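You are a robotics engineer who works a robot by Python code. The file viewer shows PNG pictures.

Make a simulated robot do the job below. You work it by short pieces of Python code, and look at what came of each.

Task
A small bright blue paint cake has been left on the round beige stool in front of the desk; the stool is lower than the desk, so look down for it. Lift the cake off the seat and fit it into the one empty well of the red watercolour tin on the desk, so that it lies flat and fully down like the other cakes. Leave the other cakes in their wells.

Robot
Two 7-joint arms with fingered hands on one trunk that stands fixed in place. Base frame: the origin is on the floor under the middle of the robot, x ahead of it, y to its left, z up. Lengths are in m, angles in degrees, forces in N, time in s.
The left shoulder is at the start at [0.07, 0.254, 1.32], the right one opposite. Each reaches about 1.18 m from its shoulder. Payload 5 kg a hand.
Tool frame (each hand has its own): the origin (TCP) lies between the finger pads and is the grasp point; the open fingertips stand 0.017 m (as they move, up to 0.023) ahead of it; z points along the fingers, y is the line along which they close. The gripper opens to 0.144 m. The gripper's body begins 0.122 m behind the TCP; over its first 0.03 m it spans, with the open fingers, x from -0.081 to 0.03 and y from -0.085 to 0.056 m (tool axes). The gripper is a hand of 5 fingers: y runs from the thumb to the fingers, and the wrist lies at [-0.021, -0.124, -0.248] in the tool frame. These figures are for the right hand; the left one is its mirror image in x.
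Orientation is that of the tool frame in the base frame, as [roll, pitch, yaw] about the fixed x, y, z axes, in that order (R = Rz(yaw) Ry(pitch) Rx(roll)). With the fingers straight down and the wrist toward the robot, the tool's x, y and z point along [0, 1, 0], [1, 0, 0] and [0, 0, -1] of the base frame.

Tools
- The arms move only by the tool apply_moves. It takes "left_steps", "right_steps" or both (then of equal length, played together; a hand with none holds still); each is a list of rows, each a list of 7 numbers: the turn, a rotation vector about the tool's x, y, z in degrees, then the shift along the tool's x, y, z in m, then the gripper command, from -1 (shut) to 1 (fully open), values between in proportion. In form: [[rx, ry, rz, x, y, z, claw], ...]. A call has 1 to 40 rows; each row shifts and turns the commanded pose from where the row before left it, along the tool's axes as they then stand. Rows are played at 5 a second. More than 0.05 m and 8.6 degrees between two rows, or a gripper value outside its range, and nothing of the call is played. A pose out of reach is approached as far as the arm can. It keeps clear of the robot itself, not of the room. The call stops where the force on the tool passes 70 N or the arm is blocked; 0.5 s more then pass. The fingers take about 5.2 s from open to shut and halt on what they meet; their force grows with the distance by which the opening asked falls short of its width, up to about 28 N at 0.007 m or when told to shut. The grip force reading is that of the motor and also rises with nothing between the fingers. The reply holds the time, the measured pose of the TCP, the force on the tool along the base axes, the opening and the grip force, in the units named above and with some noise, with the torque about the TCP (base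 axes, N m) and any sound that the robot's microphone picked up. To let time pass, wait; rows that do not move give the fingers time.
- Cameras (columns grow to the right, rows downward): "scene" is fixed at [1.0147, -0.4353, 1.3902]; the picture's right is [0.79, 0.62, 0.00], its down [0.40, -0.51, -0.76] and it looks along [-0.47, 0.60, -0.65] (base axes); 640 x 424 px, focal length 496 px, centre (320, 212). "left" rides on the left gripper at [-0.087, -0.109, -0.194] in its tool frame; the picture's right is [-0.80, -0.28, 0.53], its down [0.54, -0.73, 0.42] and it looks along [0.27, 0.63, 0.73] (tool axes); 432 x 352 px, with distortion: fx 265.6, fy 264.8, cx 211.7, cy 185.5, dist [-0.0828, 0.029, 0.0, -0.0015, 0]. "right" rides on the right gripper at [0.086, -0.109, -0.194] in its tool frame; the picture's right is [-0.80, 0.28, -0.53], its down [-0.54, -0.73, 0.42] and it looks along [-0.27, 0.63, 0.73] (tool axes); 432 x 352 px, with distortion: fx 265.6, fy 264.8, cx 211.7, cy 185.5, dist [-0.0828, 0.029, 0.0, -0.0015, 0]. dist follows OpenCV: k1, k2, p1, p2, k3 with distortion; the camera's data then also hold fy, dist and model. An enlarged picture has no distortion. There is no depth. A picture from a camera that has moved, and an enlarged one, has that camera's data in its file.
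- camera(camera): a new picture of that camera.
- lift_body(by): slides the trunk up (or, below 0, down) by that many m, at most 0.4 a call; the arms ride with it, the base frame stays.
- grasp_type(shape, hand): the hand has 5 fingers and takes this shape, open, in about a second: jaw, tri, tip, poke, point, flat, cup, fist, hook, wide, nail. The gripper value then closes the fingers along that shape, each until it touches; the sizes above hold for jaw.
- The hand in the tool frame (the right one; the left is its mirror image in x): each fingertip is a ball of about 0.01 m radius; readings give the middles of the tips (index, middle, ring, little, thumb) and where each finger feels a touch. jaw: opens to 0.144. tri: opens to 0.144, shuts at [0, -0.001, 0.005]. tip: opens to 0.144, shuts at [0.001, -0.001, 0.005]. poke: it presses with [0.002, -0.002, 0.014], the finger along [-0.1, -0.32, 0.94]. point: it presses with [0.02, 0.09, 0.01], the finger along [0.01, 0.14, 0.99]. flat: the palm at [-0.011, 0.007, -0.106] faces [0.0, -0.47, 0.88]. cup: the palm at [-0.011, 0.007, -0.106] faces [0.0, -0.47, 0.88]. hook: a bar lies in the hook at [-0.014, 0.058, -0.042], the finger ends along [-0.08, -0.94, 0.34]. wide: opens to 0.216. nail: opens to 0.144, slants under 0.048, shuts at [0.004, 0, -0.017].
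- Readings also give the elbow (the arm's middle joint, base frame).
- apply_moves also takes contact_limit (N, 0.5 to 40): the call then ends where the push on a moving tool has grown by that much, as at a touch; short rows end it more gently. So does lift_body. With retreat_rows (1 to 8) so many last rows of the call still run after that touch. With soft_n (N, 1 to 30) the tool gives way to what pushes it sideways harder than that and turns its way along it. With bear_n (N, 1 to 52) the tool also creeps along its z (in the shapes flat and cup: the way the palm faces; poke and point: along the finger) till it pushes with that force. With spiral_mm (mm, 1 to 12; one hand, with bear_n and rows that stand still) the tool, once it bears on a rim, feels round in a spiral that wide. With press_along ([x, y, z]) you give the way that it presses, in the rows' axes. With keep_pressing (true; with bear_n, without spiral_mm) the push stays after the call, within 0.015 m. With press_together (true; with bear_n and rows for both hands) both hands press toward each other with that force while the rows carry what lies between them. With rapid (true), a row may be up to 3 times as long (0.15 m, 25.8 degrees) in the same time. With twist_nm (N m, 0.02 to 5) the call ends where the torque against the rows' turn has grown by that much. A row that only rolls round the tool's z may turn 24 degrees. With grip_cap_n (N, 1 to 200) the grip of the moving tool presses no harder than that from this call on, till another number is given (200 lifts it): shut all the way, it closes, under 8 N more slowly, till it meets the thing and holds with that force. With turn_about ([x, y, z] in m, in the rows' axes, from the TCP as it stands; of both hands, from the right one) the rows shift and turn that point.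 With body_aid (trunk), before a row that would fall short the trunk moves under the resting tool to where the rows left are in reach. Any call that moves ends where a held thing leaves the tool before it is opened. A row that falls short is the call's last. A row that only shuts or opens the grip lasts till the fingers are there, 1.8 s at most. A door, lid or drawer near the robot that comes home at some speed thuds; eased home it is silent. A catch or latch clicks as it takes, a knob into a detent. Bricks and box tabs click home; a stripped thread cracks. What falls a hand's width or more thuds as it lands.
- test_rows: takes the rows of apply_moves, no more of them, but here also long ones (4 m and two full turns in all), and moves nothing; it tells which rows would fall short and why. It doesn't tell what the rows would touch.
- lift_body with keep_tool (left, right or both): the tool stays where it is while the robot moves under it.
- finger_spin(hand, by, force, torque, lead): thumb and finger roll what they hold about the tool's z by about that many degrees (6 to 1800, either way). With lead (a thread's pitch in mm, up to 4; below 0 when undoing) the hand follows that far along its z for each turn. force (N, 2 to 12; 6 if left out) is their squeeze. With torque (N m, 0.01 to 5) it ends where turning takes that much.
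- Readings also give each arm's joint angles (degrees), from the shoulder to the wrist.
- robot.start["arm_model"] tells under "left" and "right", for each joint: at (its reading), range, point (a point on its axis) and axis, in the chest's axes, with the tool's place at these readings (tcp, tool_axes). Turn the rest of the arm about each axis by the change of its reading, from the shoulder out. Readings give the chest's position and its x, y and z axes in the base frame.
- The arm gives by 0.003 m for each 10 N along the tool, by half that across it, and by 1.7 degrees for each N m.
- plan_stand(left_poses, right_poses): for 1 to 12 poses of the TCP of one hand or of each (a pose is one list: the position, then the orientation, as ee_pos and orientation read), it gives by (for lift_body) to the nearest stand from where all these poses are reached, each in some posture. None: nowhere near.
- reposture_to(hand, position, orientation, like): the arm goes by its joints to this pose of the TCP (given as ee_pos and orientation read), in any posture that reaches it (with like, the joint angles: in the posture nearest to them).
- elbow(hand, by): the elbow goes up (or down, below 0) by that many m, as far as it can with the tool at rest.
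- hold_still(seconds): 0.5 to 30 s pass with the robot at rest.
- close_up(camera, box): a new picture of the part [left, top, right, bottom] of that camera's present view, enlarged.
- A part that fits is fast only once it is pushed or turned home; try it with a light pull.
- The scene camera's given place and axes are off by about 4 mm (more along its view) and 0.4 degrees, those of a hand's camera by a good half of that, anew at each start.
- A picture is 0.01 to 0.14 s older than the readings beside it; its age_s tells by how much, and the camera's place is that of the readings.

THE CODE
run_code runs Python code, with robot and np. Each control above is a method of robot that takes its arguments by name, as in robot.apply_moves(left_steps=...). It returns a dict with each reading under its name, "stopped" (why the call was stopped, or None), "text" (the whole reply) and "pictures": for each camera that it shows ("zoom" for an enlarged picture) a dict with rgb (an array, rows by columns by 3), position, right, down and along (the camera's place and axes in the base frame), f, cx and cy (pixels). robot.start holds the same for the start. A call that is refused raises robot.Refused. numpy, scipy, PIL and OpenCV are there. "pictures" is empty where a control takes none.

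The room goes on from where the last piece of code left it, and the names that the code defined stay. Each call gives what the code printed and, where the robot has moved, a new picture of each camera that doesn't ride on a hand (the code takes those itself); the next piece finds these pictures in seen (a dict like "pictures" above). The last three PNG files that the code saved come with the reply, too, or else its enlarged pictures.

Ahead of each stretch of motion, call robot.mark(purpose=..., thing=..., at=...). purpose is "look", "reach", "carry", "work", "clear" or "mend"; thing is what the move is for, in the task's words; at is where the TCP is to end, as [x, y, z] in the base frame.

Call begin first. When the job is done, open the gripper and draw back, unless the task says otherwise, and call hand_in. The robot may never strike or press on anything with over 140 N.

Request:
begin()

```text
The code runs in /workdir/runs/start0.
time_s: 0.0
left_ee_pos: [0.6176, 0.4551, 0.9844]
left_orientation: [-179.9, 0.1, 90.0]
left_contact_force: [1.0, 0.0, -0.4]
left_wrist_torque: [-0.01, -0.01, -0.02]
left_finger_gap: 0.1436
left_grip_force: 0.0
left_shape: jaw
left_fingertips: [[-0.0084, 0.0817, 0.0053], [0.016, 0.0826, 0.0056], [0.0389, 0.0828, -0.0004], [0.0609, 0.0803, -0.0262], [-0.0003, -0.0836, 0.0028]]
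left_joint angles: [6.2, 48.2, 7.3, 124.9, 44.3, -88.5, 20.9]
left_elbow: [0.1377, 0.6072, 1.0156]
right_ee_pos: [0.8193, -0.0695, 0.9299]
right_orientation: [-179.9, 0.1, 90.1]
right_contact_force: [-0.1, -0.1, -0.1]
right_wrist_torque: [0.02, 0.0, 0.0]
right_finger_gap: 0.1436
right_grip_force: 0.0
right_shape: jaw
right_fingertips: [[0.0092, 0.0815, 0.0047], [-0.0164, 0.082, 0.0061], [-0.0388, 0.0835, 0.0005], [-0.0608, 0.0803, -0.0255], [0.0007, -0.0824, 0.003]]
right_joint angles: [37.3, 8.2, -29.1, 95.9, 7.2, -92.0, 29.6]
right_elbow: [0.3764, -0.3032, 0.9677]
trunk travel left (down, up): [-0.418, 0.522]
chest position: [0.0066, 0.0021, 1.3199]
chest axes: [[1.0, 0.0004, -0.0049], [-0.0004, 1.0, -0.0019], [0.0049, 0.0019, 1.0]]
at 0 s; pictures: scene
```

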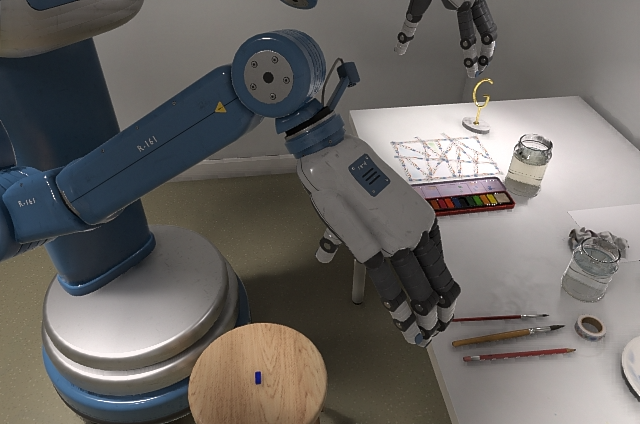

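```python
import numpy as np, json
from PIL import Image
print(robot.start.keys())
for k,v in robot.start.items():
    if k not in ('pictures','text'): print(k, v)
def meta(p): return {k:v for k,v in p.items() if k!='rgb'}
print(meta(robot.start['pictures']['scene']))
r=robot.camera(camera='right'); print(r['text']); pr=r['pictures']['right']; print(meta(pr))
l=robot.camera(camera='left'); pl=l['pictures']['left']; print(meta(pl))
Image.fromarray(pr['rgb']).resize((864,704)).save('r.png')
Image.fromarray(pl['rgb']).resize((864,704)).save('l.png')
```

```text
dict_keys(['stopped', 'text', 'time_s', 'left_ee_pos', 'left_orientation', 'left_contact_force', 'left_wrist_torque', 'left_finger_gap', 'left_grip_force', 'left_shape', 'left_fingertips', 'left_joint angles', 'left_elbow', 'right_ee_pos', 'right_orientation', 'right_contact_force', 'right_wrist_torque', 'right_finger_gap', 'right_grip_force', 'right_shape', 'right_fingertips', 'right_joint angles', 'right_elbow', 'trunk travel left (down, up)', 'chest position', 'chest axes', 'pictures', 'arm_model'])
stopped None
time_s 0.0
left_ee_pos [0.6176, 0.4551, 0.9844]
left_orientation [-179.9, 0.1, 90.0]
left_contact_force [1.0, 0.0, -0.4]
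left_wrist_torque [-0.01, -0.01, -0.02]
left_finger_gap 0.1436
left_grip_force 0.0
left_shape jaw
left_fingertips [[-0.0084, 0.0817, 0.0053], [0.016, 0.0826, 0.0056], [0.0389, 0.0828, -0.0004], [0.0609, 0.0803, -0.0262], [-0.0003, -0.0836, 0.0028]]
left_joint angles [6.2, 48.2, 7.3, 124.9, 44.3, -88.5, 20.9]
left_elbow [0.1377, 0.6072, 1.0156]
right_ee_pos [0.8193, -0.0695, 0.9299]
right_orientation [-179.9, 0.1, 90.1]
right_contact_force [-0.1, -0.1, -0.1]
right_wrist_torque [0.02, 0.0, 0.0]
right_finger_gap 0.1436
right_grip_force 0.0
right_shape jaw
right_fingertips [[0.0092, 0.0815, 0.0047], [-0.0164, 0.082, 0.0061], [-0.0388, 0.0835, 0.0005], [-0.0608, 0.0803, -0.0255], [0.0007, -0.0824, 0.003]]
right_joint angles [37.3, 8.2, -29.1, 95.9, 7.2, -92.0, 29.6]
right_elbow [0.3764, -0.3032, 0.9677]
trunk travel left (down, up) [-0.418, 0.522]
chest position [0.0066, 0.0021, 1.3199]
chest axes [[1.0, 0.0004, -0.0049], [-0.0004, 1.0, -0.0019], [0.0049, 0.0019, 1.0]]
arm_model {'left': {'at': [6.17, 48.21, 7.28, 124.93, 44.31, -88.52, 20.95], 'range': [[-66.0, 170.0], [-23.0, 147.0], [-147.0, 147.0], [2.0, 144.0], [-164.0, 164.0], [-115.0, 115.0], [-172.0, 172.0]], 'point': [[0.0635, 0.1692, 0.0011], [0.0635, 0.2512, 0.0012], [0.074, 0.3561, -0.0915], [0.1328, 0.6037, -0.3008], [0.2592, 0.5773, -0.2401], [0.4814, 0.472, -0.0795], [0.5149, 0.4721, -0.1231]], 'axis': [[0.0, -1.0, -0.0019], [0.9937, -0.0002, 0.1124], [-0.0749, -0.7468, 0.6608], [0.209, -0.6597, -0.7219], [-0.7565, 0.3587, -0.5468], [-0.2833, -0.9334, -0.2202], [-0.6087, -0.0024, 0.7934]], 'slides': [False, False, False, False, False, False, False], 'tcp': [0.6079, 0.4514, -0.3267], 'tool_axes': [[-0.0004, 1.0, 0.0028], [1.0, 0.0003, 0.0086], [0.0086, 0.0028, -1.0]]}, 'right': {'at': [37.29, 8.18, -29.07, 95.94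, 7.22, -91.98, 29.58], 'range': [[-66.0, 170.0], [-23.0, 147.0], [-147.0, 147.0], [2.0, 144.0], [-164.0, 164.0], [-115.0, 115.0], [-172.0, 172.0]], 'point': [[0.0635, -0.1742, 0.0004], [0.0635, -0.2562, 0.0003], [0.1482, -0.276, -0.1099], [0.3718, -0.3052, -0.3501], [0.488, -0.2403, -0.2987], [0.6843, -0.0958, -0.1349], [0.7178, -0.0957, -0.1785]], 'axis': [[0.0, -1.0, -0.0019], [-0.7925, 0.0011, -0.6098], [0.6036, -0.1407, -0.7848], [0.3093, -0.8659, 0.3932], [0.6684, 0.4921, 0.5578], [0.3919, -0.8703, 0.2982], [0.6088, 0.0023, -0.7933]], 'slides': [False, False, False, False, False, False, False], 'tcp': [0.8108, -0.0738, -0.3819], 'tool_axes': [[-0.0003, 1.0, 0.0027], [1.0, 0.0003, 0.0087], [0.0087, 0.0027, -1.0]]}}
{'position': array([ 1.0147, -0.4353,  1.3902]), 'right': array([0.7884, 0.6152, 0.    ]), 'down': array([ 0.4008, -0.5137, -0.7586]), 'along': array([-0.4667,  0.5981, -0.6515]), 'f': 496.3, 'cx': 320.0, 'cy': 212.0, 'age_s': 0.119}
taken
{'position': array([0.7128, 0.0167, 1.1229]), 'right': array([ 0.2851, -0.7959,  0.5339]), 'down': array([-0.7257, -0.5432, -0.4223]), 'along': array([ 0.6262, -0.2671, -0.7325]), 'f': 265.6, 'cx': 211.7, 'cy': 185.5, 'fy': 264.8, 'dist': array([-0.0828,  0.029 ,  0.    , -0.0015,  0.    ]), 'model': 'radial', 'age_s': 0.095}
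{'position': array([0.509 , 0.3704, 1.179 ]), 'right': array([-0.2822, -0.7972, -0.5336]), 'down': array([-0.7275,  0.5404, -0.4226]), 'along': array([ 0.6253,  0.2689, -0.7326]), 'f': 265.6, 'cx': 211.7, 'cy': 185.5, 'fy': 264.8, 'dist': array([-0.0828,  0.029 ,  0.    , -0.0015,  0.    ]), 'model': 'radial', 'age_s': 0.123}
at 0 s; pictures: r.png, l.png
```

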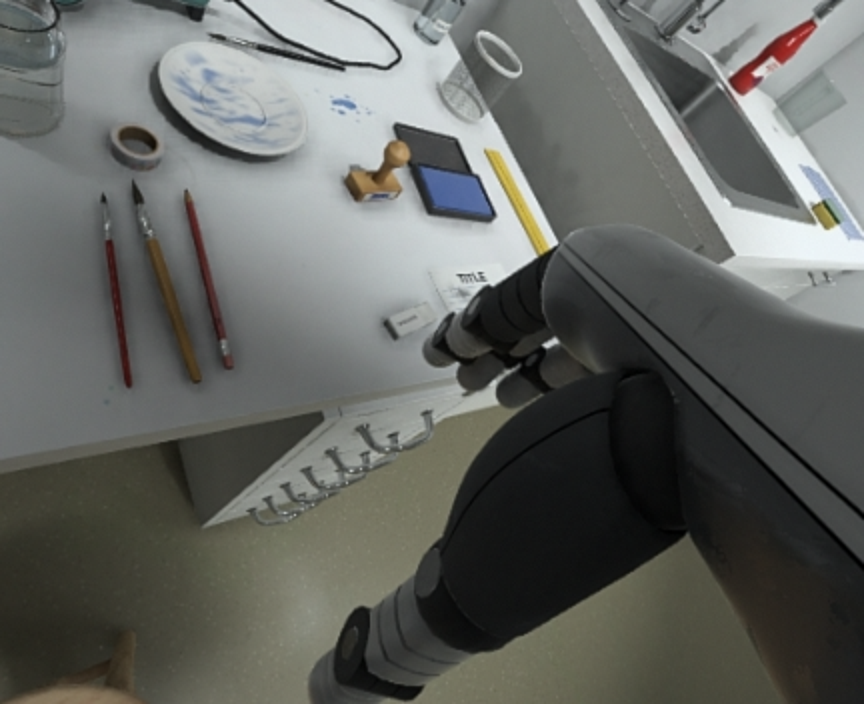

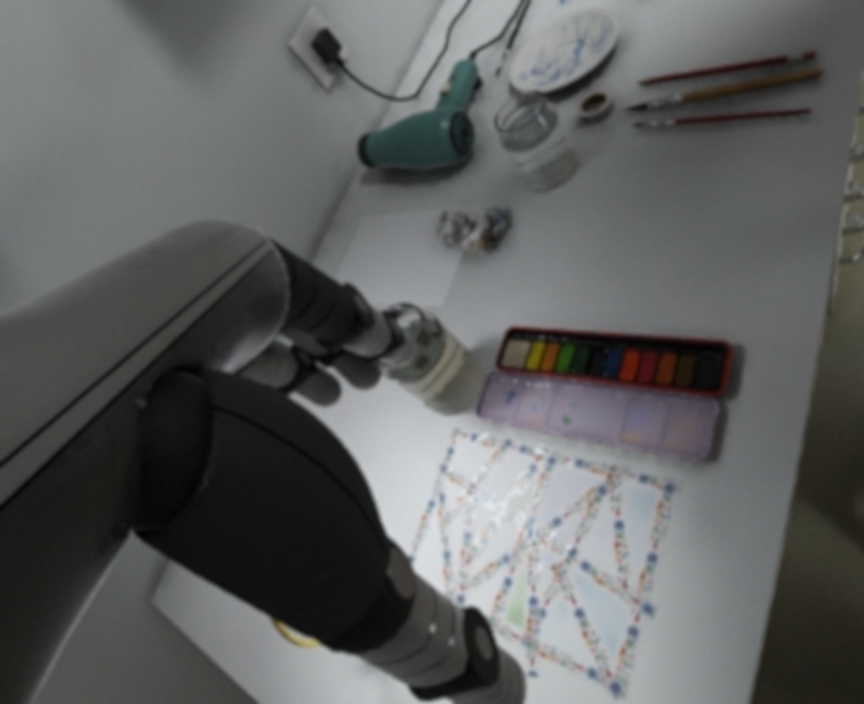

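```python
z1=robot.close_up(camera='scene',box=[225,355,295,401])['pictures']['zoom']
z2=robot.close_up(camera='scene',box=[410,160,530,240])['pictures']['zoom']
print(meta(z1),z1['rgb'].shape); print(meta(z2))
```

```text
{'position': array([ 1.0147, -0.4353,  1.3902]), 'right': array([0.7884, 0.6152, 0.    ]), 'down': array([ 0.4008, -0.5137, -0.7586]), 'along': array([-0.4667,  0.5981, -0.6515]), 'f': 4537.5, 'cx': 868.6, 'cy': -1305.7, 'age_s': 0.119} (424, 640, 3)
{'position': array([ 1.0147, -0.4353,  1.3902]), 'right': array([0.7884, 0.6152, 0.    ]), 'down': array([ 0.4008, -0.5137, -0.7586]), 'along': array([-0.4667,  0.5981, -0.6515]), 'f': 2630.3, 'cx': -475.0, 'cy': 275.6, 'age_s': 0.119}
at 0 s; pictures: 004_zoom.png, 005_zoom.png
```

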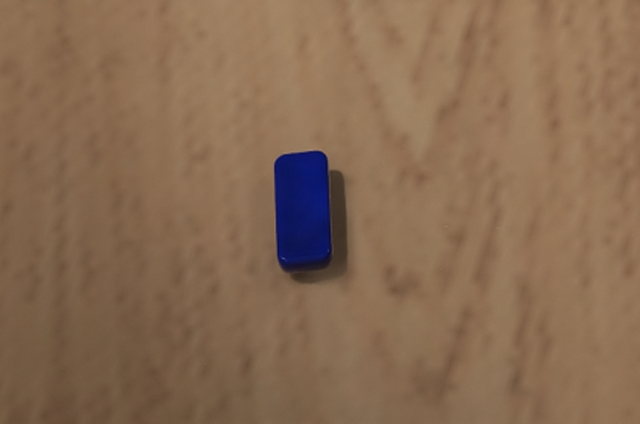

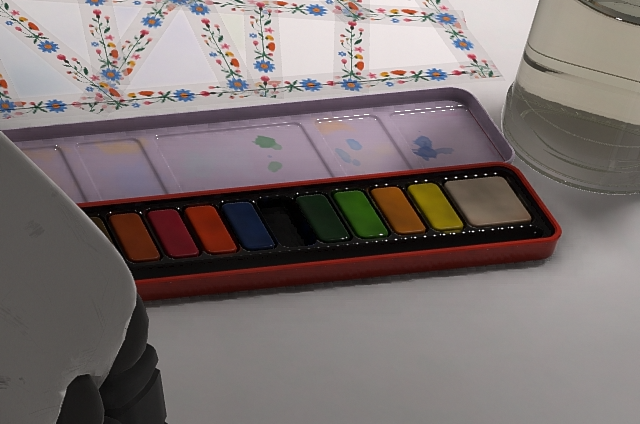

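```python
z3=robot.close_up(camera='scene',box=[440,187,485,217])['pictures']['zoom']
z4=robot.close_up(camera='left',box=[235,140,375,254])['pictures']['zoom']
z5=robot.close_up(camera='left',box=[270,156,330,205])['pictures']['zoom']
print(meta(z3));print(meta(z4),z4['rgb'].shape);print(meta(z5))
def gam(p,name,g=0.5,s=2):
    a=(255*(p['rgb']/255.)**g).astype(np.uint8)
    im=Image.fromarray(a); im.resize((im.width*s,im.height*s),Image.BICUBIC).save(name)
gam(z3,'a.png');gam(z4,'b.png',0.7);gam(z5,'c.png')
```

```text
{'position': array([ 1.0147, -0.4353,  1.3902]), 'right': array([0.7884, 0.6152, 0.    ]), 'down': array([ 0.4008, -0.5137, -0.7586]), 'along': array([-0.4667,  0.5981, -0.6515]), 'f': 7014.2, 'cx': -1694.0, 'cy': 353.3, 'age_s': 0.119}
{'position': array([0.509 , 0.3704, 1.179 ]), 'right': array([-0.2822, -0.7972, -0.5336]), 'down': array([-0.7275,  0.5404, -0.4226]), 'along': array([ 0.6253,  0.2689, -0.7326]), 'f': 784.5, 'cx': -68.7, 'cy': 139.2, 'age_s': 0.123} (349, 432, 3)
{'position': array([0.509 , 0.3704, 1.179 ]), 'right': array([-0.2822, -0.7972, -0.5336]), 'down': array([-0.7275,  0.5404, -0.4226]), 'along': array([ 0.6253,  0.2689, -0.7326]), 'f': 1850.6, 'cx': -408.1, 'cy': 210.3, 'age_s': 0.123}
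at 0 s; pictures: a.png, b.png, c.png
```

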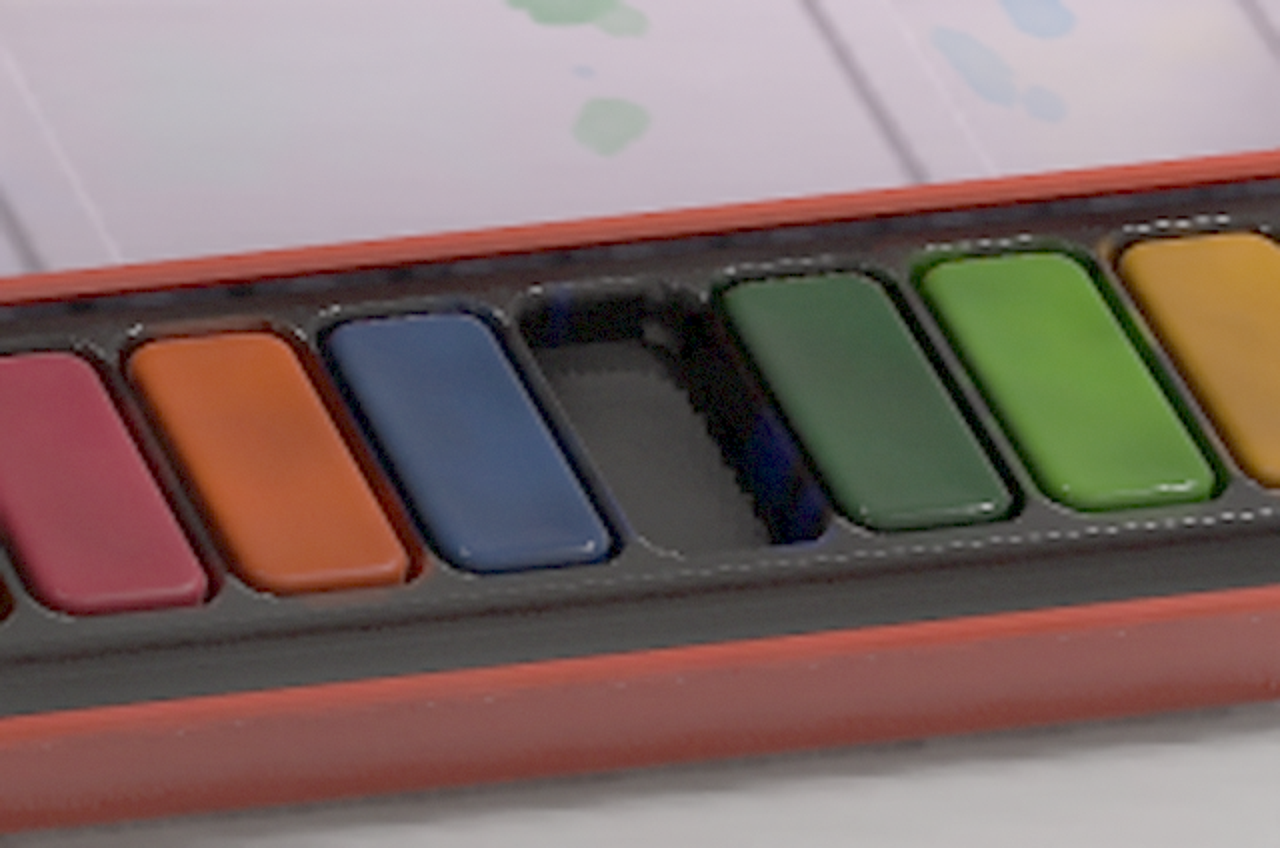

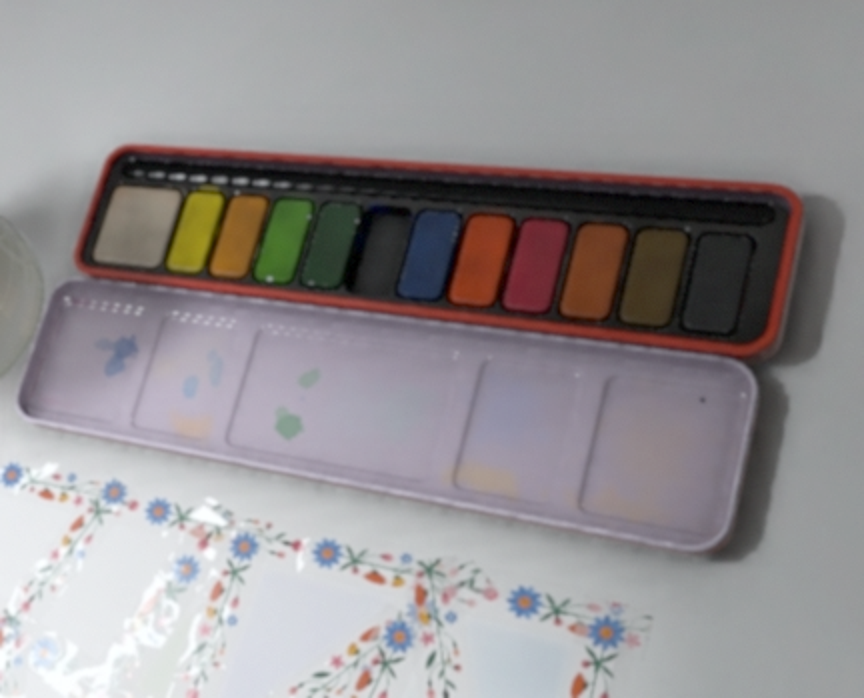

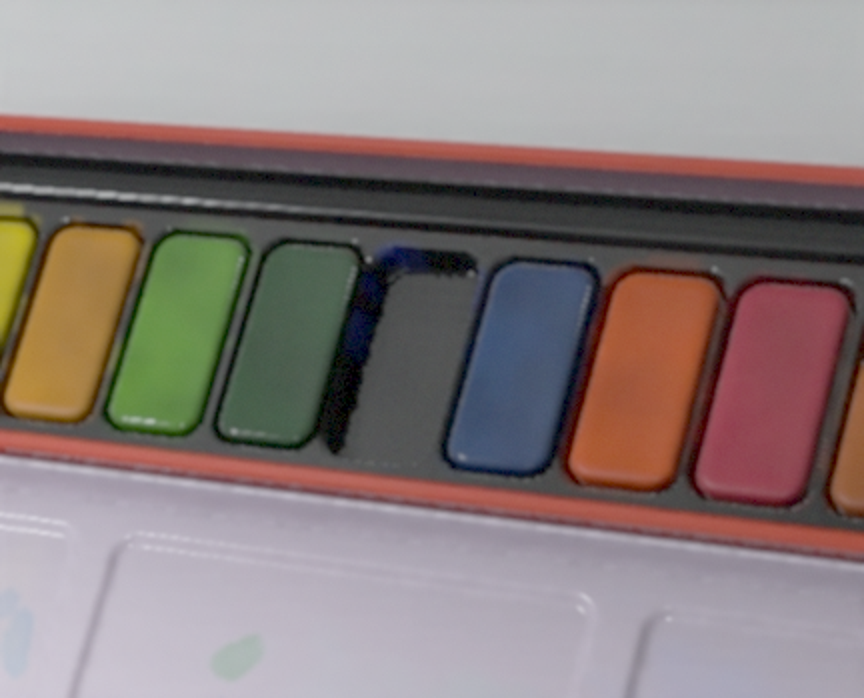

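```python
import cv2
from scipy.spatial.transform import Rotation as Rot
np.set_printoptions(precision=4,suppress=True)
def ray(p,u,v):
    if 'dist' in p:
        K=np.array([[p['f'],0,p['cx']],[0,p.get('fy',p['f']),p['cy']],[0,0,1]])
        x,y=cv2.undistortPoints(np.array([[[u,v]]],float),K,np.array(p['dist'],float))[0,0]
    else:
        x=(u-p['cx'])/p['f']; y=(v-p['cy'])/p['f']
    d=p['along']+x*p['right']+y*p['down']
    return np.array(p['position']),d/np.linalg.norm(d)
def onz(p,u,v,z):
    o,d=ray(p,u,v); return o+d*(z-o[2])/d[2]
def tri(*obs):
    A=np.zeros((3,3));b=np.zeros(3);rs=[ray(*o) for o in obs]
    for o,d in rs:
        M=np.eye(3)-np.outer(d,d);A+=M;b+=M@o
    X=np.linalg.solve(A,b)
    return X,[round(float(np.linalg.norm(np.cross(X-o,d))),4) for o,d in rs]
def proj(p,X):
    q=np.atleast_2d(X)-p['position'];z=q@p['along'];x=q@p['right']/z;y=q@p['down']/z
    if 'dist' in p:
        k1,k2,p1,p2,k3=p['dist'];r2=x*x+y*y;s=1+k1*r2+k2*r2**2+k3*r2**3
        x,y=x*s+2*p1*x*y+p2*(r2+2*x*x),y*s+p1*(r2+2*y*y)+2*p2*x*y
    return np.stack([p['cx']+p['f']*x,p['cy']+p.get('fy',p['f'])*y],-1)
pairs={'crimson':((85,476),(772,390)),'orange':((268,453),(645,375)),'dblue':((468,437),(522,363)),'dgreen':((866,395),(290,340)),'lgreen':((1066,375),(178,330)),'spot':((611,124),(236,660))}
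for k,(a,b) in pairs.items():
    print(k,tri((z3,a[0]/2,a[1]/2),(z5,b[0]/2,b[1]/2)))
sc=robot.start['pictures']['scene']
for z in (0.4,0.45,0.5,0.55,0.6):
    print(z,onz(z1,302,207,z),[onz(z1,*q,z)[:2] for q in [(274,154),(327,150),(331,257),(278,262)]], np.linalg.norm(onz(sc,189,385,z)-onz(sc,327,378,z)))
```

```text
crimson (array([0.7364, 0.3334, 0.7458]), [0.0035, 0.0035])
orange (array([0.7461, 0.3439, 0.7465]), [0.0042, 0.0042])
dblue (array([0.7566, 0.3549, 0.7463]), [0.0043, 0.0043])
dgreen (array([0.7772, 0.377 , 0.7467]), [0.0045, 0.0045])
lgreen (array([0.7877, 0.3884, 0.7467]), [0.0047, 0.0047])
spot (array([0.7453, 0.405 , 0.7387]), [0.0045, 0.0045])
0.4 [ 0.5422 -0.0521  0.4   ] [array([ 0.527 , -0.0458]), array([ 0.5364, -0.0371]), array([ 0.5568, -0.0575]), array([ 0.5477, -0.0662])] 0.30126251586921793
0.45 [ 0.5661 -0.0714  0.45  ] [array([ 0.5516, -0.0655]), array([ 0.5606, -0.0572]), array([ 0.5799, -0.0765]), array([ 0.5713, -0.0848])] 0.28605031046277385
0.5 [ 0.5899 -0.0908  0.5   ] [array([ 0.5763, -0.0852]), array([ 0.5847, -0.0773]), array([ 0.6031, -0.0956]), array([ 0.5949, -0.1035])] 0.2708381050563299
0.55 [ 0.6138 -0.1101  0.55  ] [array([ 0.6009, -0.1048]), array([ 0.6089, -0.0974]), array([ 0.6262, -0.1147]), array([ 0.6185, -0.1221])] 0.2556258996498858
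0.6 [ 0.6377 -0.1295  0.6   ] [array([ 0.6255, -0.1245]), array([ 0.633 , -0.1175]), array([ 0.6493, -0.1338]), array([ 0.642 , -0.1408])] 0.24041369424344172
at 0 s; pictures: none, as the robot has not moved
```

```python
def rect(p,C,ang,half=(0.03,0.025),res=0.00005,g=0.6):
    a=np.radians(ang);ex=np.array([np.cos(a),np.sin(a),0]);ey=np.array([-np.sin(a),np.cos(a),0])
    xs=np.arange(-half[0],half[0],res);ys=np.arange(half[1],-half[1],-res)
    X,Y=np.meshgrid(xs,ys);P=np.array(C)+X[...,None]*ex+Y[...,None]*ey
    uv=proj(p,P.reshape(-1,3)).reshape(*X.shape,2).astype(np.float32)
    im=cv2.remap(p['rgb'],uv[...,0],uv[...,1],cv2.INTER_CUBIC)
    im=(255*(im/255.)**g).astype(np.uint8)
    return im
def grid(im,half,res,step=0.005):
    im=im.copy()
    for x in np.arange(-0.1,0.1001,step):
        for y in np.arange(-0.1,0.1001,step):
            u=int(round((x+half[0])/res));v=int(round((half[1]-y)/res))
            cv2.drawMarker(im,(u,v),(255,255,0) if abs(x)+abs(y)>1e-6 else (255,0,0),cv2.MARKER_CROSS,7,1)
    return im
h=(0.03,0.02)
A=grid(rect(z3,[0.767,0.366,0.7465],47,h,0.0001),h,0.0001);B=grid(rect(z5,[0.767,0.366,0.7465],47,h,0.0001),h,0.0001)
C=grid(rect(z1,onz(z1,302,207,0.46),45,h,0.0001),h,0.0001)
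Image.fromarray(np.vstack([np.hstack([A,B]),np.hstack([C,C*0])])).save('a.png')
z6=robot.close_up(camera='right',box=[0,290,90,352])['pictures']['zoom']
z7=robot.close_up(camera='scene',box=[175,310,347,424])['pictures']['zoom']
gam(z6,'b.png',0.7);gam(z7,'c.png',0.8)
print(meta(z6),meta(z7))
```

```text
{'position': array([0.7128, 0.0167, 1.1229]), 'right': array([ 0.2851, -0.7959,  0.5339]), 'down': array([-0.7257, -0.5432, -0.4223]), 'along': array([ 0.6262, -0.2671, -0.7325]), 'f': 1164.1, 'cx': 979.0, 'cy': -448.2, 'age_s': 0.095} {'position': array([ 1.0147, -0.4353,  1.3902]), 'right': array([0.7884, 0.6152, 0.    ]), 'down': array([ 0.4008, -0.5137, -0.7586]), 'along': array([-0.4667,  0.5981, -0.6515]), 'f': 1845.8, 'cx': 539.4, 'cy': -364.5, 'age_s': 0.119}
at 0 s; pictures: a.png, b.png, c.png
```

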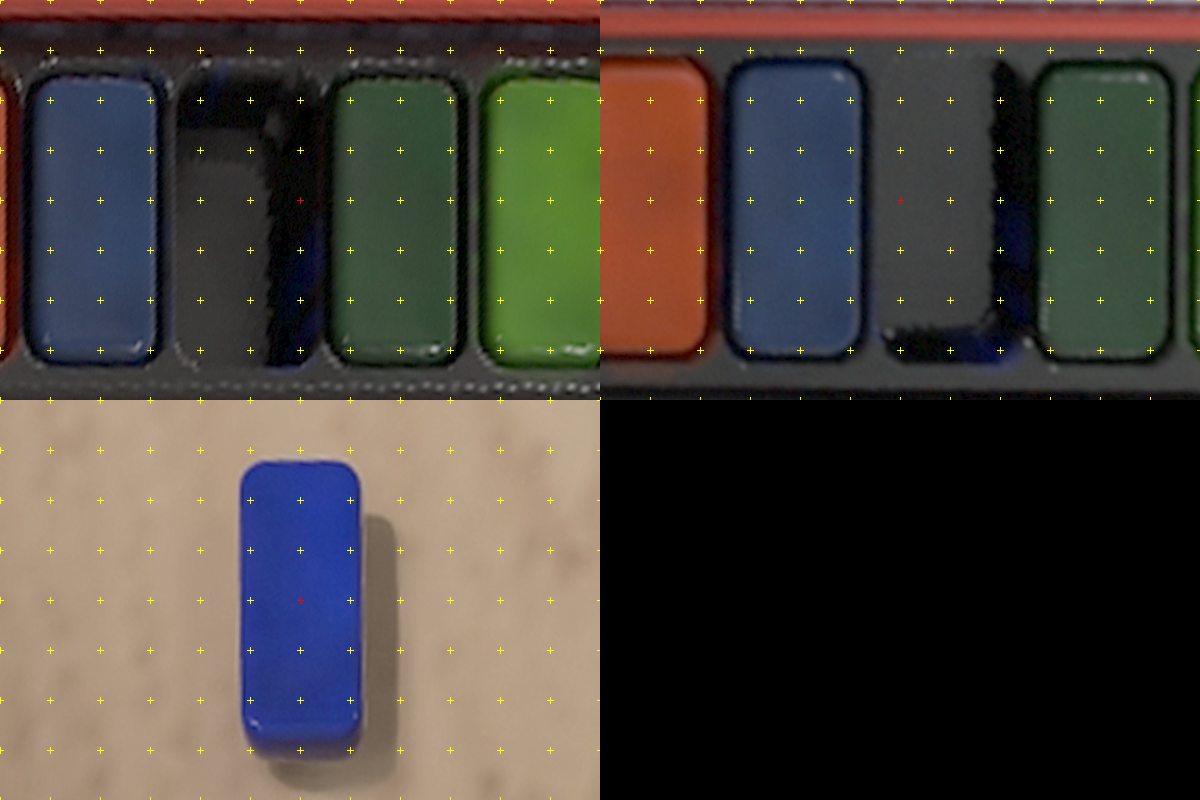

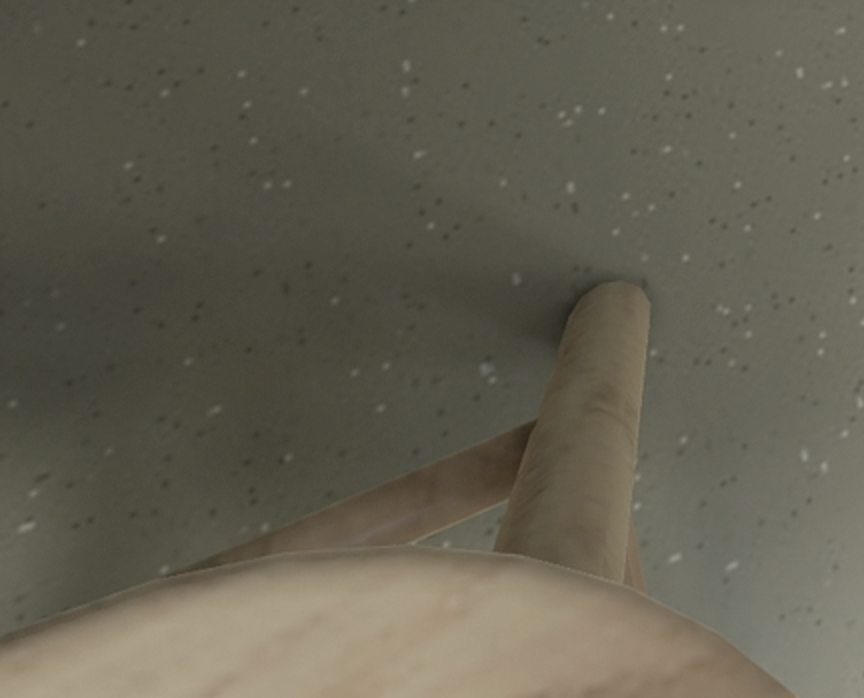

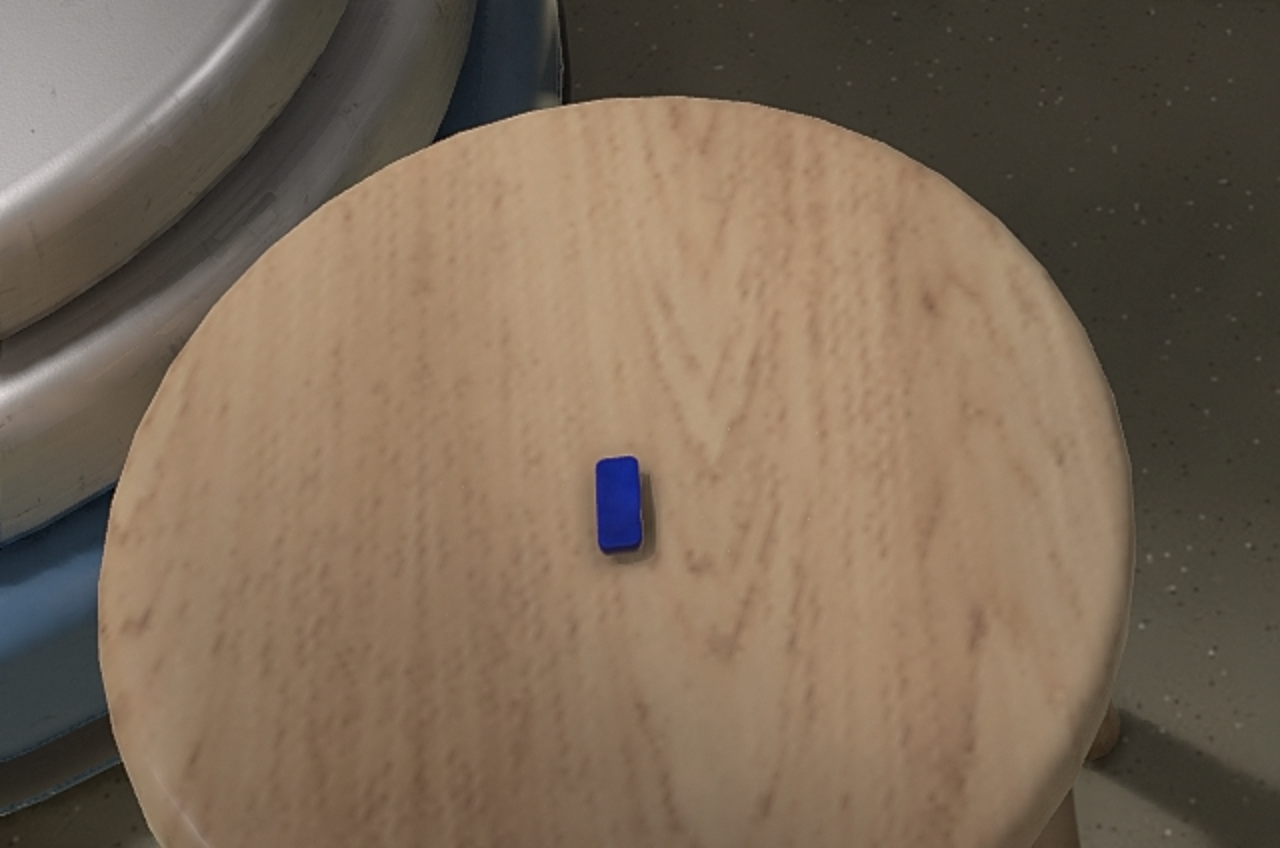

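```python
from scipy.optimize import least_squares
ps=[(670,96),(565,104),(437,142),(300,222),(200,326),(113,490),(98,620),(110,715),(800,113),(920,163),(1030,250),(1100,360),(1131,470),(1132,580),(1110,700),(1075,788)]
prr=[(0,636),(165,577),(290,552),(410,545),(500,552),(620,581),(720,636),(795,696)]
def res(q):
    c=q[:2];z=q[2];r=q[3]
    return [np.linalg.norm(onz(z7,u/2,v/2,z)[:2]-c)-r for u,v in ps]+[np.linalg.norm(onz(z6,u/2,v/2,z)[:2]-c)-r for u,v in prr]
s=least_squares(res,[0.57,-0.07,0.45,0.14]);print(s.x,np.round(s.fun*1000,1))
print('cake',onz(z1,302,207,s.x[2]+0.012))
# desk edge
for q in [(349,111),(430,350),(452,423),(580,97)]: print(q,onz(sc,*q,0.737))
print('jar',onz(sc,524,187,0.737),'jar2',onz(sc,583,289,0.737))
print('desk edge left cam',[onz(pl,u/2,v/2,0.737) for u,v in [(750,700),(800,450),(855,100)]])
print('desk edge right cam',[onz(pr,u/2,v/2,0.737) for u,v in [(0,462),(200,424),(450,380)]])
```

```text
[ 0.565  -0.0693  0.434   0.1481] [ 0.6  1.1  1.   0.9 -0.2  0.2 -1.  -1.3  0.1 -1.  -1.3 -2.3 -2.6 -2.8
 -0.4  2.   1.7  1.8  1.6  1.2  0.9  0.7 -0.4 -0.7]
cake [ 0.5642 -0.0699  0.446 ]
(349, 111) [0.3548 0.5352 0.737 ]
(430, 350) [0.878  0.0128 0.737 ]
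(452, 423) [ 0.9566 -0.0709  0.737 ]
(580, 97) [0.8135 0.9919 0.737 ]
jar [0.8413 0.4986 0.737 ] jar2 [1.026  0.2818 0.737 ]
desk edge left cam [array([0.4978, 0.4046, 0.737 ]), array([0.6215, 0.2827, 0.737 ]), array([0.865 , 0.0435, 0.737 ])]
desk edge right cam [array([0.7927, 0.1082, 0.737 ]), array([0.8787, 0.0232, 0.737 ]), array([ 1.0528, -0.1545,  0.737 ])]
at 0 s; pictures: none, as the robot has not moved
```

```python
def Rof(o): return Rot.from_euler('xyz',o,degrees=True)
def down(yaw): return Rof([180,0,yaw])
def claw(gap): return float(np.clip(-1+2*gap/0.144,-1,1))
def rows_from(p0,R0,poses):
    rows=[];p=np.array(p0,float);R=R0
    for (p1,R1,c) in poses:
        d=R.inv().apply(np.array(p1)-p);rv=(R.inv()*R1).as_rotvec(degrees=True)
        rows.append([*map(float,rv),*map(float,d),float(c)]);p=np.array(p1,float);R=R1
    return rows
def bez(P,t):
    P=[np.array(p,float) for p in P]
    while len(P)>1: P=[a*(1-t)+b*t for a,b in zip(P[:-1],P[1:])]
    return P[0]
def ease(t): return t*t*(3-2*t)
def curve(P,R0,R1,n,c):
    rv=(R0.inv()*R1).as_rotvec()
    return [(bez(P,ease(i/n)),R0*Rot.from_rotvec(rv*ease(i/n)),c) for i in range(1,n+1)]
def show(r):
    for k in ['stopped','time_s','right_ee_pos','right_orientation','right_contact_force','right_wrist_torque','right_finger_gap','right_grip_force','right_fingertips','right_joint angles','chest position']:
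        print(k,r.get(k))
    for k in r:
        if k not in robot.start: print('*',k,r[k])
p0=np.array(robot.start['right_ee_pos']);R0=Rof(robot.start['right_orientation'])
T=[([0.565,-0.072,0.52],down(135),-0.68),([0.565,-0.072,0.425],down(135),-0.68),([0.565,-0.05,0.80],down(135),-0.68),([0.767,0.366,0.80],down(137),-0.68),([0.767,0.366,0.735],down(137),-0.68)]
print(robot.test_rows(right_steps=rows_from(p0,R0,T))['text'])
print(robot.plan_stand(right_poses=[[0.565,-0.072,0.425,180,0,135],[0.767,0.366,0.735,180,0,137],[0.767,0.366,0.80,180,0,137]])['text'])
```

```text
every row is in reach
right fingertips at the last pose, as now bent (base frame): [[0.816, 0.43, 0.732], [0.835, 0.414, 0.731], [0.853, 0.399, 0.737], [0.867, 0.381, 0.763], [0.711, 0.304, 0.734]]
by: -0.3
at 0 s; pictures: scene
```

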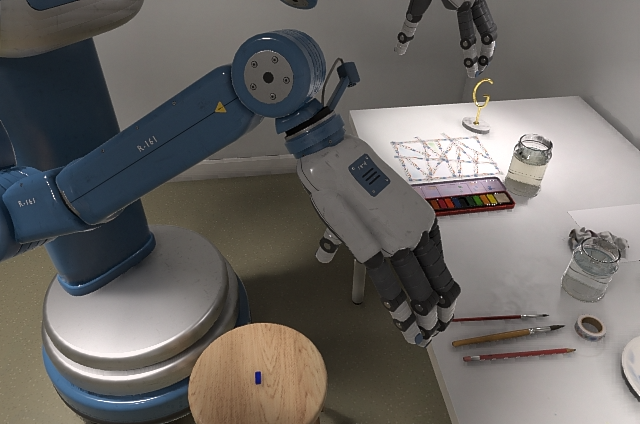

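```python
for P in [[0.565,-0.072,0.425,180,0,135],[0.767,0.366,0.735,180,0,137],[0.767,0.366,0.80,180,0,137]]:
    print(P,robot.plan_stand(right_poses=[P])['text'])
M=robot.start['arm_model']['right']
def fk(q,chest,M=M):
    Rm=Rot.identity();t=np.zeros(3);pts=[]
    for i in range(7):
        a=np.array(M['axis'][i]);p=np.array(M['point'][i]);pts.append(Rm.apply(p)+t+chest)
        Ri=Rot.from_rotvec(a/np.linalg.norm(a)*np.radians(q[i]-M['at'][i]))
        t=t+Rm.apply(p-Ri.apply(p));Rm=Rm*Ri
    return Rm.apply(M['tcp'])+t+chest,Rm*Rot.from_matrix(np.array(M['tool_axes']).T),pts
def ik(p,R,q0,chest):
    lo,hi=np.array(M['range']).T
    f=lambda q:np.r_[(fk(q,chest)[0]-p)*100,(fk(q,chest)[1].inv()*R).as_rotvec()*30,(q-q0)*0.001]
    s=least_squares(f,q0,bounds=(lo,hi));return s.x,np.abs(s.fun[:6]).max()
for dz in (0,-0.1,-0.15,-0.2,-0.3):
    ch=np.array(robot.start['chest position'])+[0,0,dz];q=np.array(M['at'])
    print(dz)
    for p,R,c in T:
        q,e=ik(np.array(p),R,q,ch);print('  ',p,np.round(q),round(e,3),fk(q,ch)[2][3])
```

```text
[0.565, -0.072, 0.425, 180, 0, 135] by: -0.1
[0.767, 0.366, 0.735, 180, 0, 137] by: -0.3
[0.767, 0.366, 0.8, 180, 0, 137] by: -0.2
0
   [0.565, -0.072, 0.52] [ 12.  28. -51.  87.  29. -38.  -2.] 0.0 [ 0.1831 -0.4453  0.9068]
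   [0.565, -0.072, 0.425] [ 14.  22. -55.  70.  33. -26.  -8.] 0.0 [ 0.2001 -0.4055  0.8955]
   [0.565, -0.05, 0.8] [ 22.  34. -47. 120.  33. -70.  12.] 0.0 [ 0.2419 -0.4945  0.9556]
   [0.767, 0.366, 0.8] [ 51. -20. -55.  46.  27. -55.   6.] 0.0 [ 0.4169 -0.0691  1.0638]
   [0.767, 0.366, 0.735] [ 50. -22. -55.  35.  28. -46.   3.] 0.0 [ 0.4054 -0.049   1.0638]
-0.1
   [0.565, -0.072, 0.52] [ 11.  30. -45. 102.  29. -51.  -1.] 0.0 [ 0.1736 -0.4653  0.8141]
   [0.565, -0.072, 0.425] [ 10.  26. -48.  88.  29. -40.  -5.] 0.0 [ 0.1724 -0.4382  0.8008]
   [0.565, -0.05, 0.8] [ 26.  32. -41. 127.  38. -83.  13.] 0.0 [ 0.2747 -0.4786  0.8625]
   [0.767, 0.366, 0.8] [ 54. -19. -52.  55.  28. -66.   8.] 0.0 [ 0.4355 -0.0784  0.9839]
   [0.767, 0.366, 0.735] [ 51. -19. -54.  50.  27. -59.   7.] 0.0 [ 0.4223 -0.0737  0.968 ]
-0.15
   [0.565, -0.072, 0.52] [ 11.  30. -42. 108.  30. -57.   0.] 0.0 [ 0.1749 -0.4703  0.7671]
   [0.565, -0.072, 0.425] [  9.  28. -45.  96.  29. -46.  -4.] 0.0 [ 0.166  -0.4487  0.7541]
   [0.565, -0.05, 0.8] [ 29.  30. -38. 129.  41. -89.  14.] 0.0 [ 0.2992 -0.4672  0.8204]
   [0.767, 0.366, 0.8] [ 57. -18. -51.  58.  29. -70.   9.] 0.0 [ 0.4466 -0.0792  0.9515]
   [0.767, 0.366, 0.735] [ 53. -18. -53.  54.  28. -64.   8.] 0.0 [ 0.4331 -0.0785  0.9302]
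-0.2
   [0.565, -0.072, 0.52] [ 11.  31. -40. 113.  31. -63.   1.] 0.0 [ 0.1802 -0.4718  0.7193]
   [0.565, -0.072, 0.425] [  9.  28. -42. 102.  29. -53.  -3.] 0.0 [ 0.1637 -0.4557  0.7069]
   [0.565, -0.05, 0.8] [ 33.  28. -36. 131.  44. -95.  16.] 0.0 [ 0.3276 -0.4527  0.7819]
   [0.767, 0.366, 0.8] [ 60. -19. -50.  60.  30. -74.  10.] 0.0 [ 0.458  -0.0781  0.9232]
   [0.767, 0.366, 0.735] [ 56. -18. -52.  57.  29. -69.   9.] 0.0 [ 0.4447 -0.0806  0.8971]
-0.3
   [0.565, -0.072, 0.52] [ 14.  29. -35. 122.  34. -77.   3.] 0.0 [ 0.204  -0.4641  0.6224]
   [0.565, -0.072, 0.425] [ 10.  29. -37. 114.  30. -65.  -1.] 0.0 [ 0.1711 -0.4592  0.6104]
   [0.565, -0.05, 0.8] [  43.   22.  -31.  132.   51. -108.   20.] 0.0 [ 0.3912 -0.4152  0.7182]
   [0.767, 0.366, 0.8] [ 67. -20. -48.  61.  34. -80.  12.] 0.0 [ 0.4783 -0.0719  0.8774]
   [0.767, 0.366, 0.735] [ 63. -19. -50.  61.  32. -76.  11.] 0.0 [ 0.4675 -0.0787  0.8427]
at 0 s; pictures: scene
```

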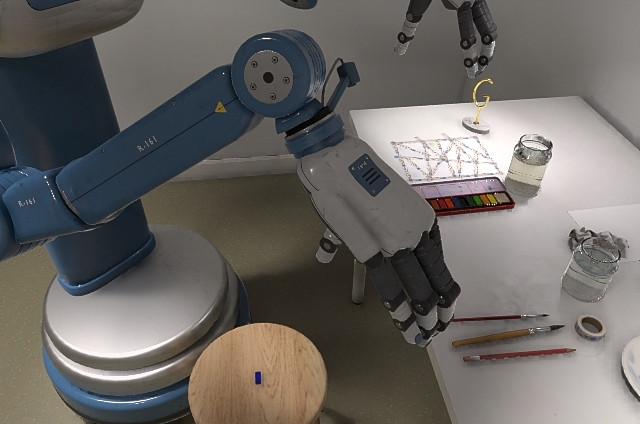

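```python
robot.mark(purpose='reach',thing='blue paint cake',at=[0.564,-0.071,0.49])
r=robot.lift_body(by=-0.12,keep_tool='left');show(r);print(r['left_ee_pos'])
r=robot.grasp_type(shape='nail',hand='right');show(r)
p0=np.array(r['right_ee_pos']);R0=Rof(r['right_orientation'])
goal=np.array([0.565,-0.072,0.49])
poses=curve([p0,[0.62,-0.072,0.72],[0.565,-0.072,0.62],goal],R0,down(135),22,claw(0.024))
rows=rows_from(p0,R0,poses)
t=robot.test_rows(right_steps=rows)['text'];print(t)
if t.startswith('every'):
    r=robot.apply_moves(right_steps=rows);show(r);print(r['text'])
    cp,cR=goal.copy(),down(135)
    pr1=robot.camera(camera='right')['pictures']['right'];gam(pr1,'r.png',0.8)
```

```text
stopped None
time_s 2.4
right_ee_pos [0.8199, -0.0704, 0.8109]
right_orientation [-179.9, 0.1, 90.1]
right_contact_force [0.0, 0.8, 0.2]
right_wrist_torque [0.0, 0.0, -0.02]
right_finger_gap 0.1436
right_grip_force 0.0
right_fingertips [[0.0092, 0.0815, 0.0047], [-0.0164, 0.082, 0.0061], [-0.0388, 0.0835, 0.0005], [-0.0608, 0.0803, -0.0255], [0.0007, -0.0824, 0.003]]
right_joint angles [37.4, 8.1, -29.1, 95.8, 7.2, -92.0, 29.5]
chest position [0.0062, 0.0032, 1.2002]
[0.6173, 0.4547, 0.9849]
stopped None
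time_s 3.3
right_ee_pos [0.8197, -0.0704, 0.8106]
right_orientation [-179.9, 0.2, 90.1]
right_contact_force [-0.5, 0.7, 1.2]
right_wrist_torque [-0.04, -0.03, -0.01]
right_finger_gap 0.1359
right_grip_force 0.1
right_fingertips [[0.0015, 0.0809, 0.0036], [-0.0132, -0.005, -0.0649], [-0.0358, -0.0097, -0.0726], [-0.0525, -0.0131, -0.0818], [0.0007, -0.0824, 0.003]]
right_joint angles [37.3, 8.1, -29.1, 95.8, 7.1, -92.0, 29.6]
chest position [0.0061, 0.0032, 1.2002]
every row is in reach
right fingertips at the last pose, as now bent (base frame): [[0.621, -0.014, 0.486], [0.57, -0.084, 0.556], [0.582, -0.104, 0.566], [0.593, -0.117, 0.574], [0.506, -0.13, 0.487]]
stopped None
time_s 8.9
right_ee_pos [0.5641, -0.0708, 0.4896]
right_orientation [179.7, 0.2, 135.0]
right_contact_force [-0.1, -0.4, 0.0]
right_wrist_torque [0.02, 0.0, -0.01]
right_finger_gap 0.0247
right_grip_force 0.0
right_fingertips [[0.004, 0.0221, -0.0156], [-0.0123, -0.005, -0.0675], [-0.0352, -0.0097, -0.0775], [-0.0512, -0.0129, -0.0876], [0.0026, -0.0233, -0.0176]]
right_joint angles [12.3, 31.4, -48.4, 101.2, 28.1, -48.4, 2.6]
chest position [0.005, 0.0031, 1.1988]
* right joints allow a turn about the tool's z of [90.0, -200.0]
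time_s: 8.9
left_ee_pos: [0.6174, 0.4547, 0.9843]
left_orientation: [-179.9, 0.1, 90.0]
left_contact_force: [0.1, 0.8, -0.4]
left_wrist_torque: [0.01, 0.01, 0.01]
left_finger_gap: 0.1436
left_grip_force: 0.1
left_shape: jaw
left_fingertips: [[-0.0084, 0.0817, 0.0053], [0.016, 0.0826, 0.0056], [0.0389, 0.0828, -0.0004], [0.0609, 0.0803, -0.0262], [-0.0003, -0.0836, 0.0028]]
left_joint angles: [20.7, 52.6, 6.2, 125.6, 53.2, -100.2, 24.6]
left_elbow: [0.2034, 0.6263, 0.9475]
right_ee_pos: [0.5641, -0.0708, 0.4896]
right_orientation: [179.7, 0.2, 135.0]
right_contact_force: [-0.1, -0.4, 0.0]
right_wrist_torque: [0.02, 0.0, -0.01]
right_finger_gap: 0.0247
right_grip_force: 0.0
right_shape: nail
right_fingertips: [[0.004, 0.0221, -0.0156], [-0.0123, -0.005, -0.0675], [-0.0352, -0.0097, -0.0775], [-0.0512, -0.0129, -0.0876], [0.0026, -0.0233, -0.0176]]
right_joint angles: [12.3, 31.4, -48.4, 101.2, 28.1, -48.4, 2.6]
right_elbow: [0.1832, -0.4735, 0.8051]
right joints allow a turn about the tool's z of: [90.0, -200.0]
trunk travel left (down, up): [-0.298, 0.642]
chest position: [0.005, 0.0031, 1.1988]
chest axes: [[1.0, 0.0, -0.0039], [0.0, 1.0, -0.0013], [0.0039, 0.0013, 1.0]]
at 9 s; pictures: scene, r.png
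```

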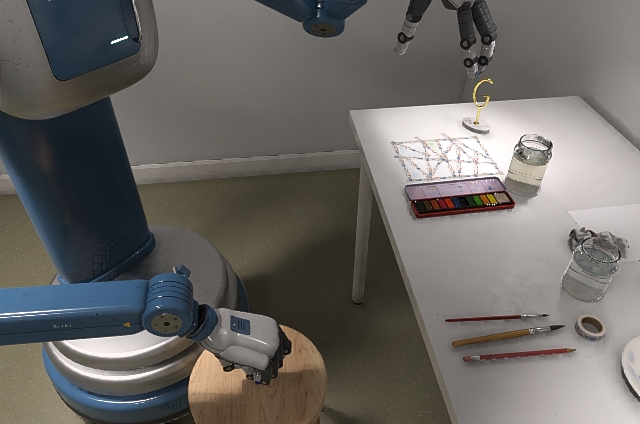

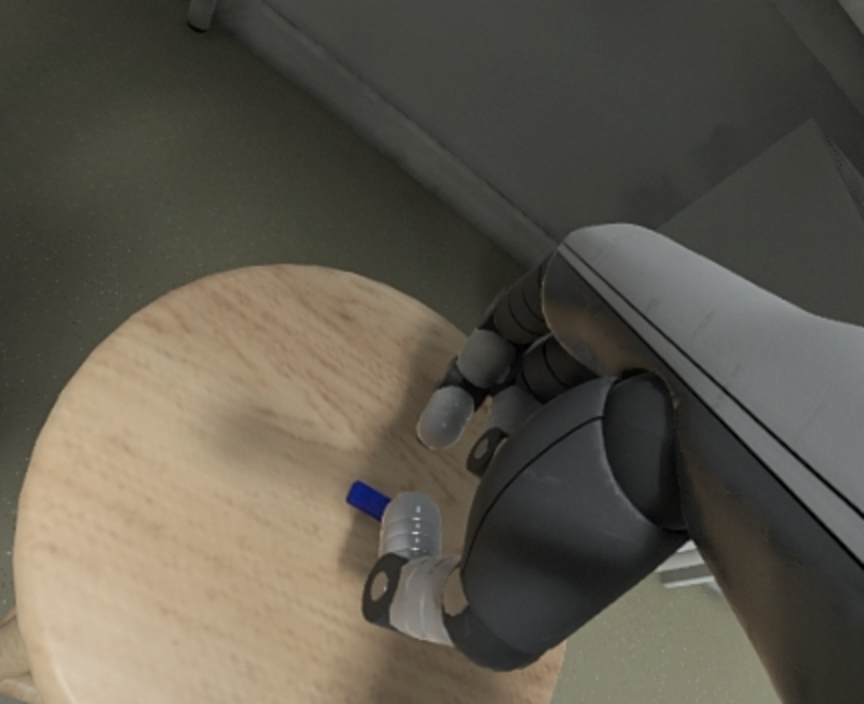

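```python
rA=r
z8=robot.close_up(camera='right',box=[165,195,250,265])['pictures']['zoom']
z9=robot.close_up(camera='scene',box=[225,350,295,396])['pictures']['zoom']
z10=robot.close_up(camera='right',box=[0,120,285,352])['pictures']['zoom']
gam(z8,'a.png',0.8,3);gam(z9,'b.png',0.7);gam(z10,'c.png',1,3)
print(meta(z8),meta(z10))
```

```text
{'position': array([ 0.4257, -0.0862,  0.6832]), 'right': array([ 0.7599, -0.3651,  0.5378]), 'down': array([-0.1305, -0.8962, -0.4241]), 'along': array([ 0.6368,  0.2521, -0.7286]), 'f': 1307.8, 'cx': 236.4, 'cy': -46.9, 'age_s': 0.092} {'position': array([ 0.4257, -0.0862,  0.6832]), 'right': array([ 0.7599, -0.3651,  0.5378]), 'down': array([-0.1305, -0.8962, -0.4241]), 'along': array([ 0.6368,  0.2521, -0.7286]), 'f': 378.3, 'cx': 320.7, 'cy': 97.7, 'age_s': 0.092}
at 9 s; pictures: a.png, b.png, c.png
```

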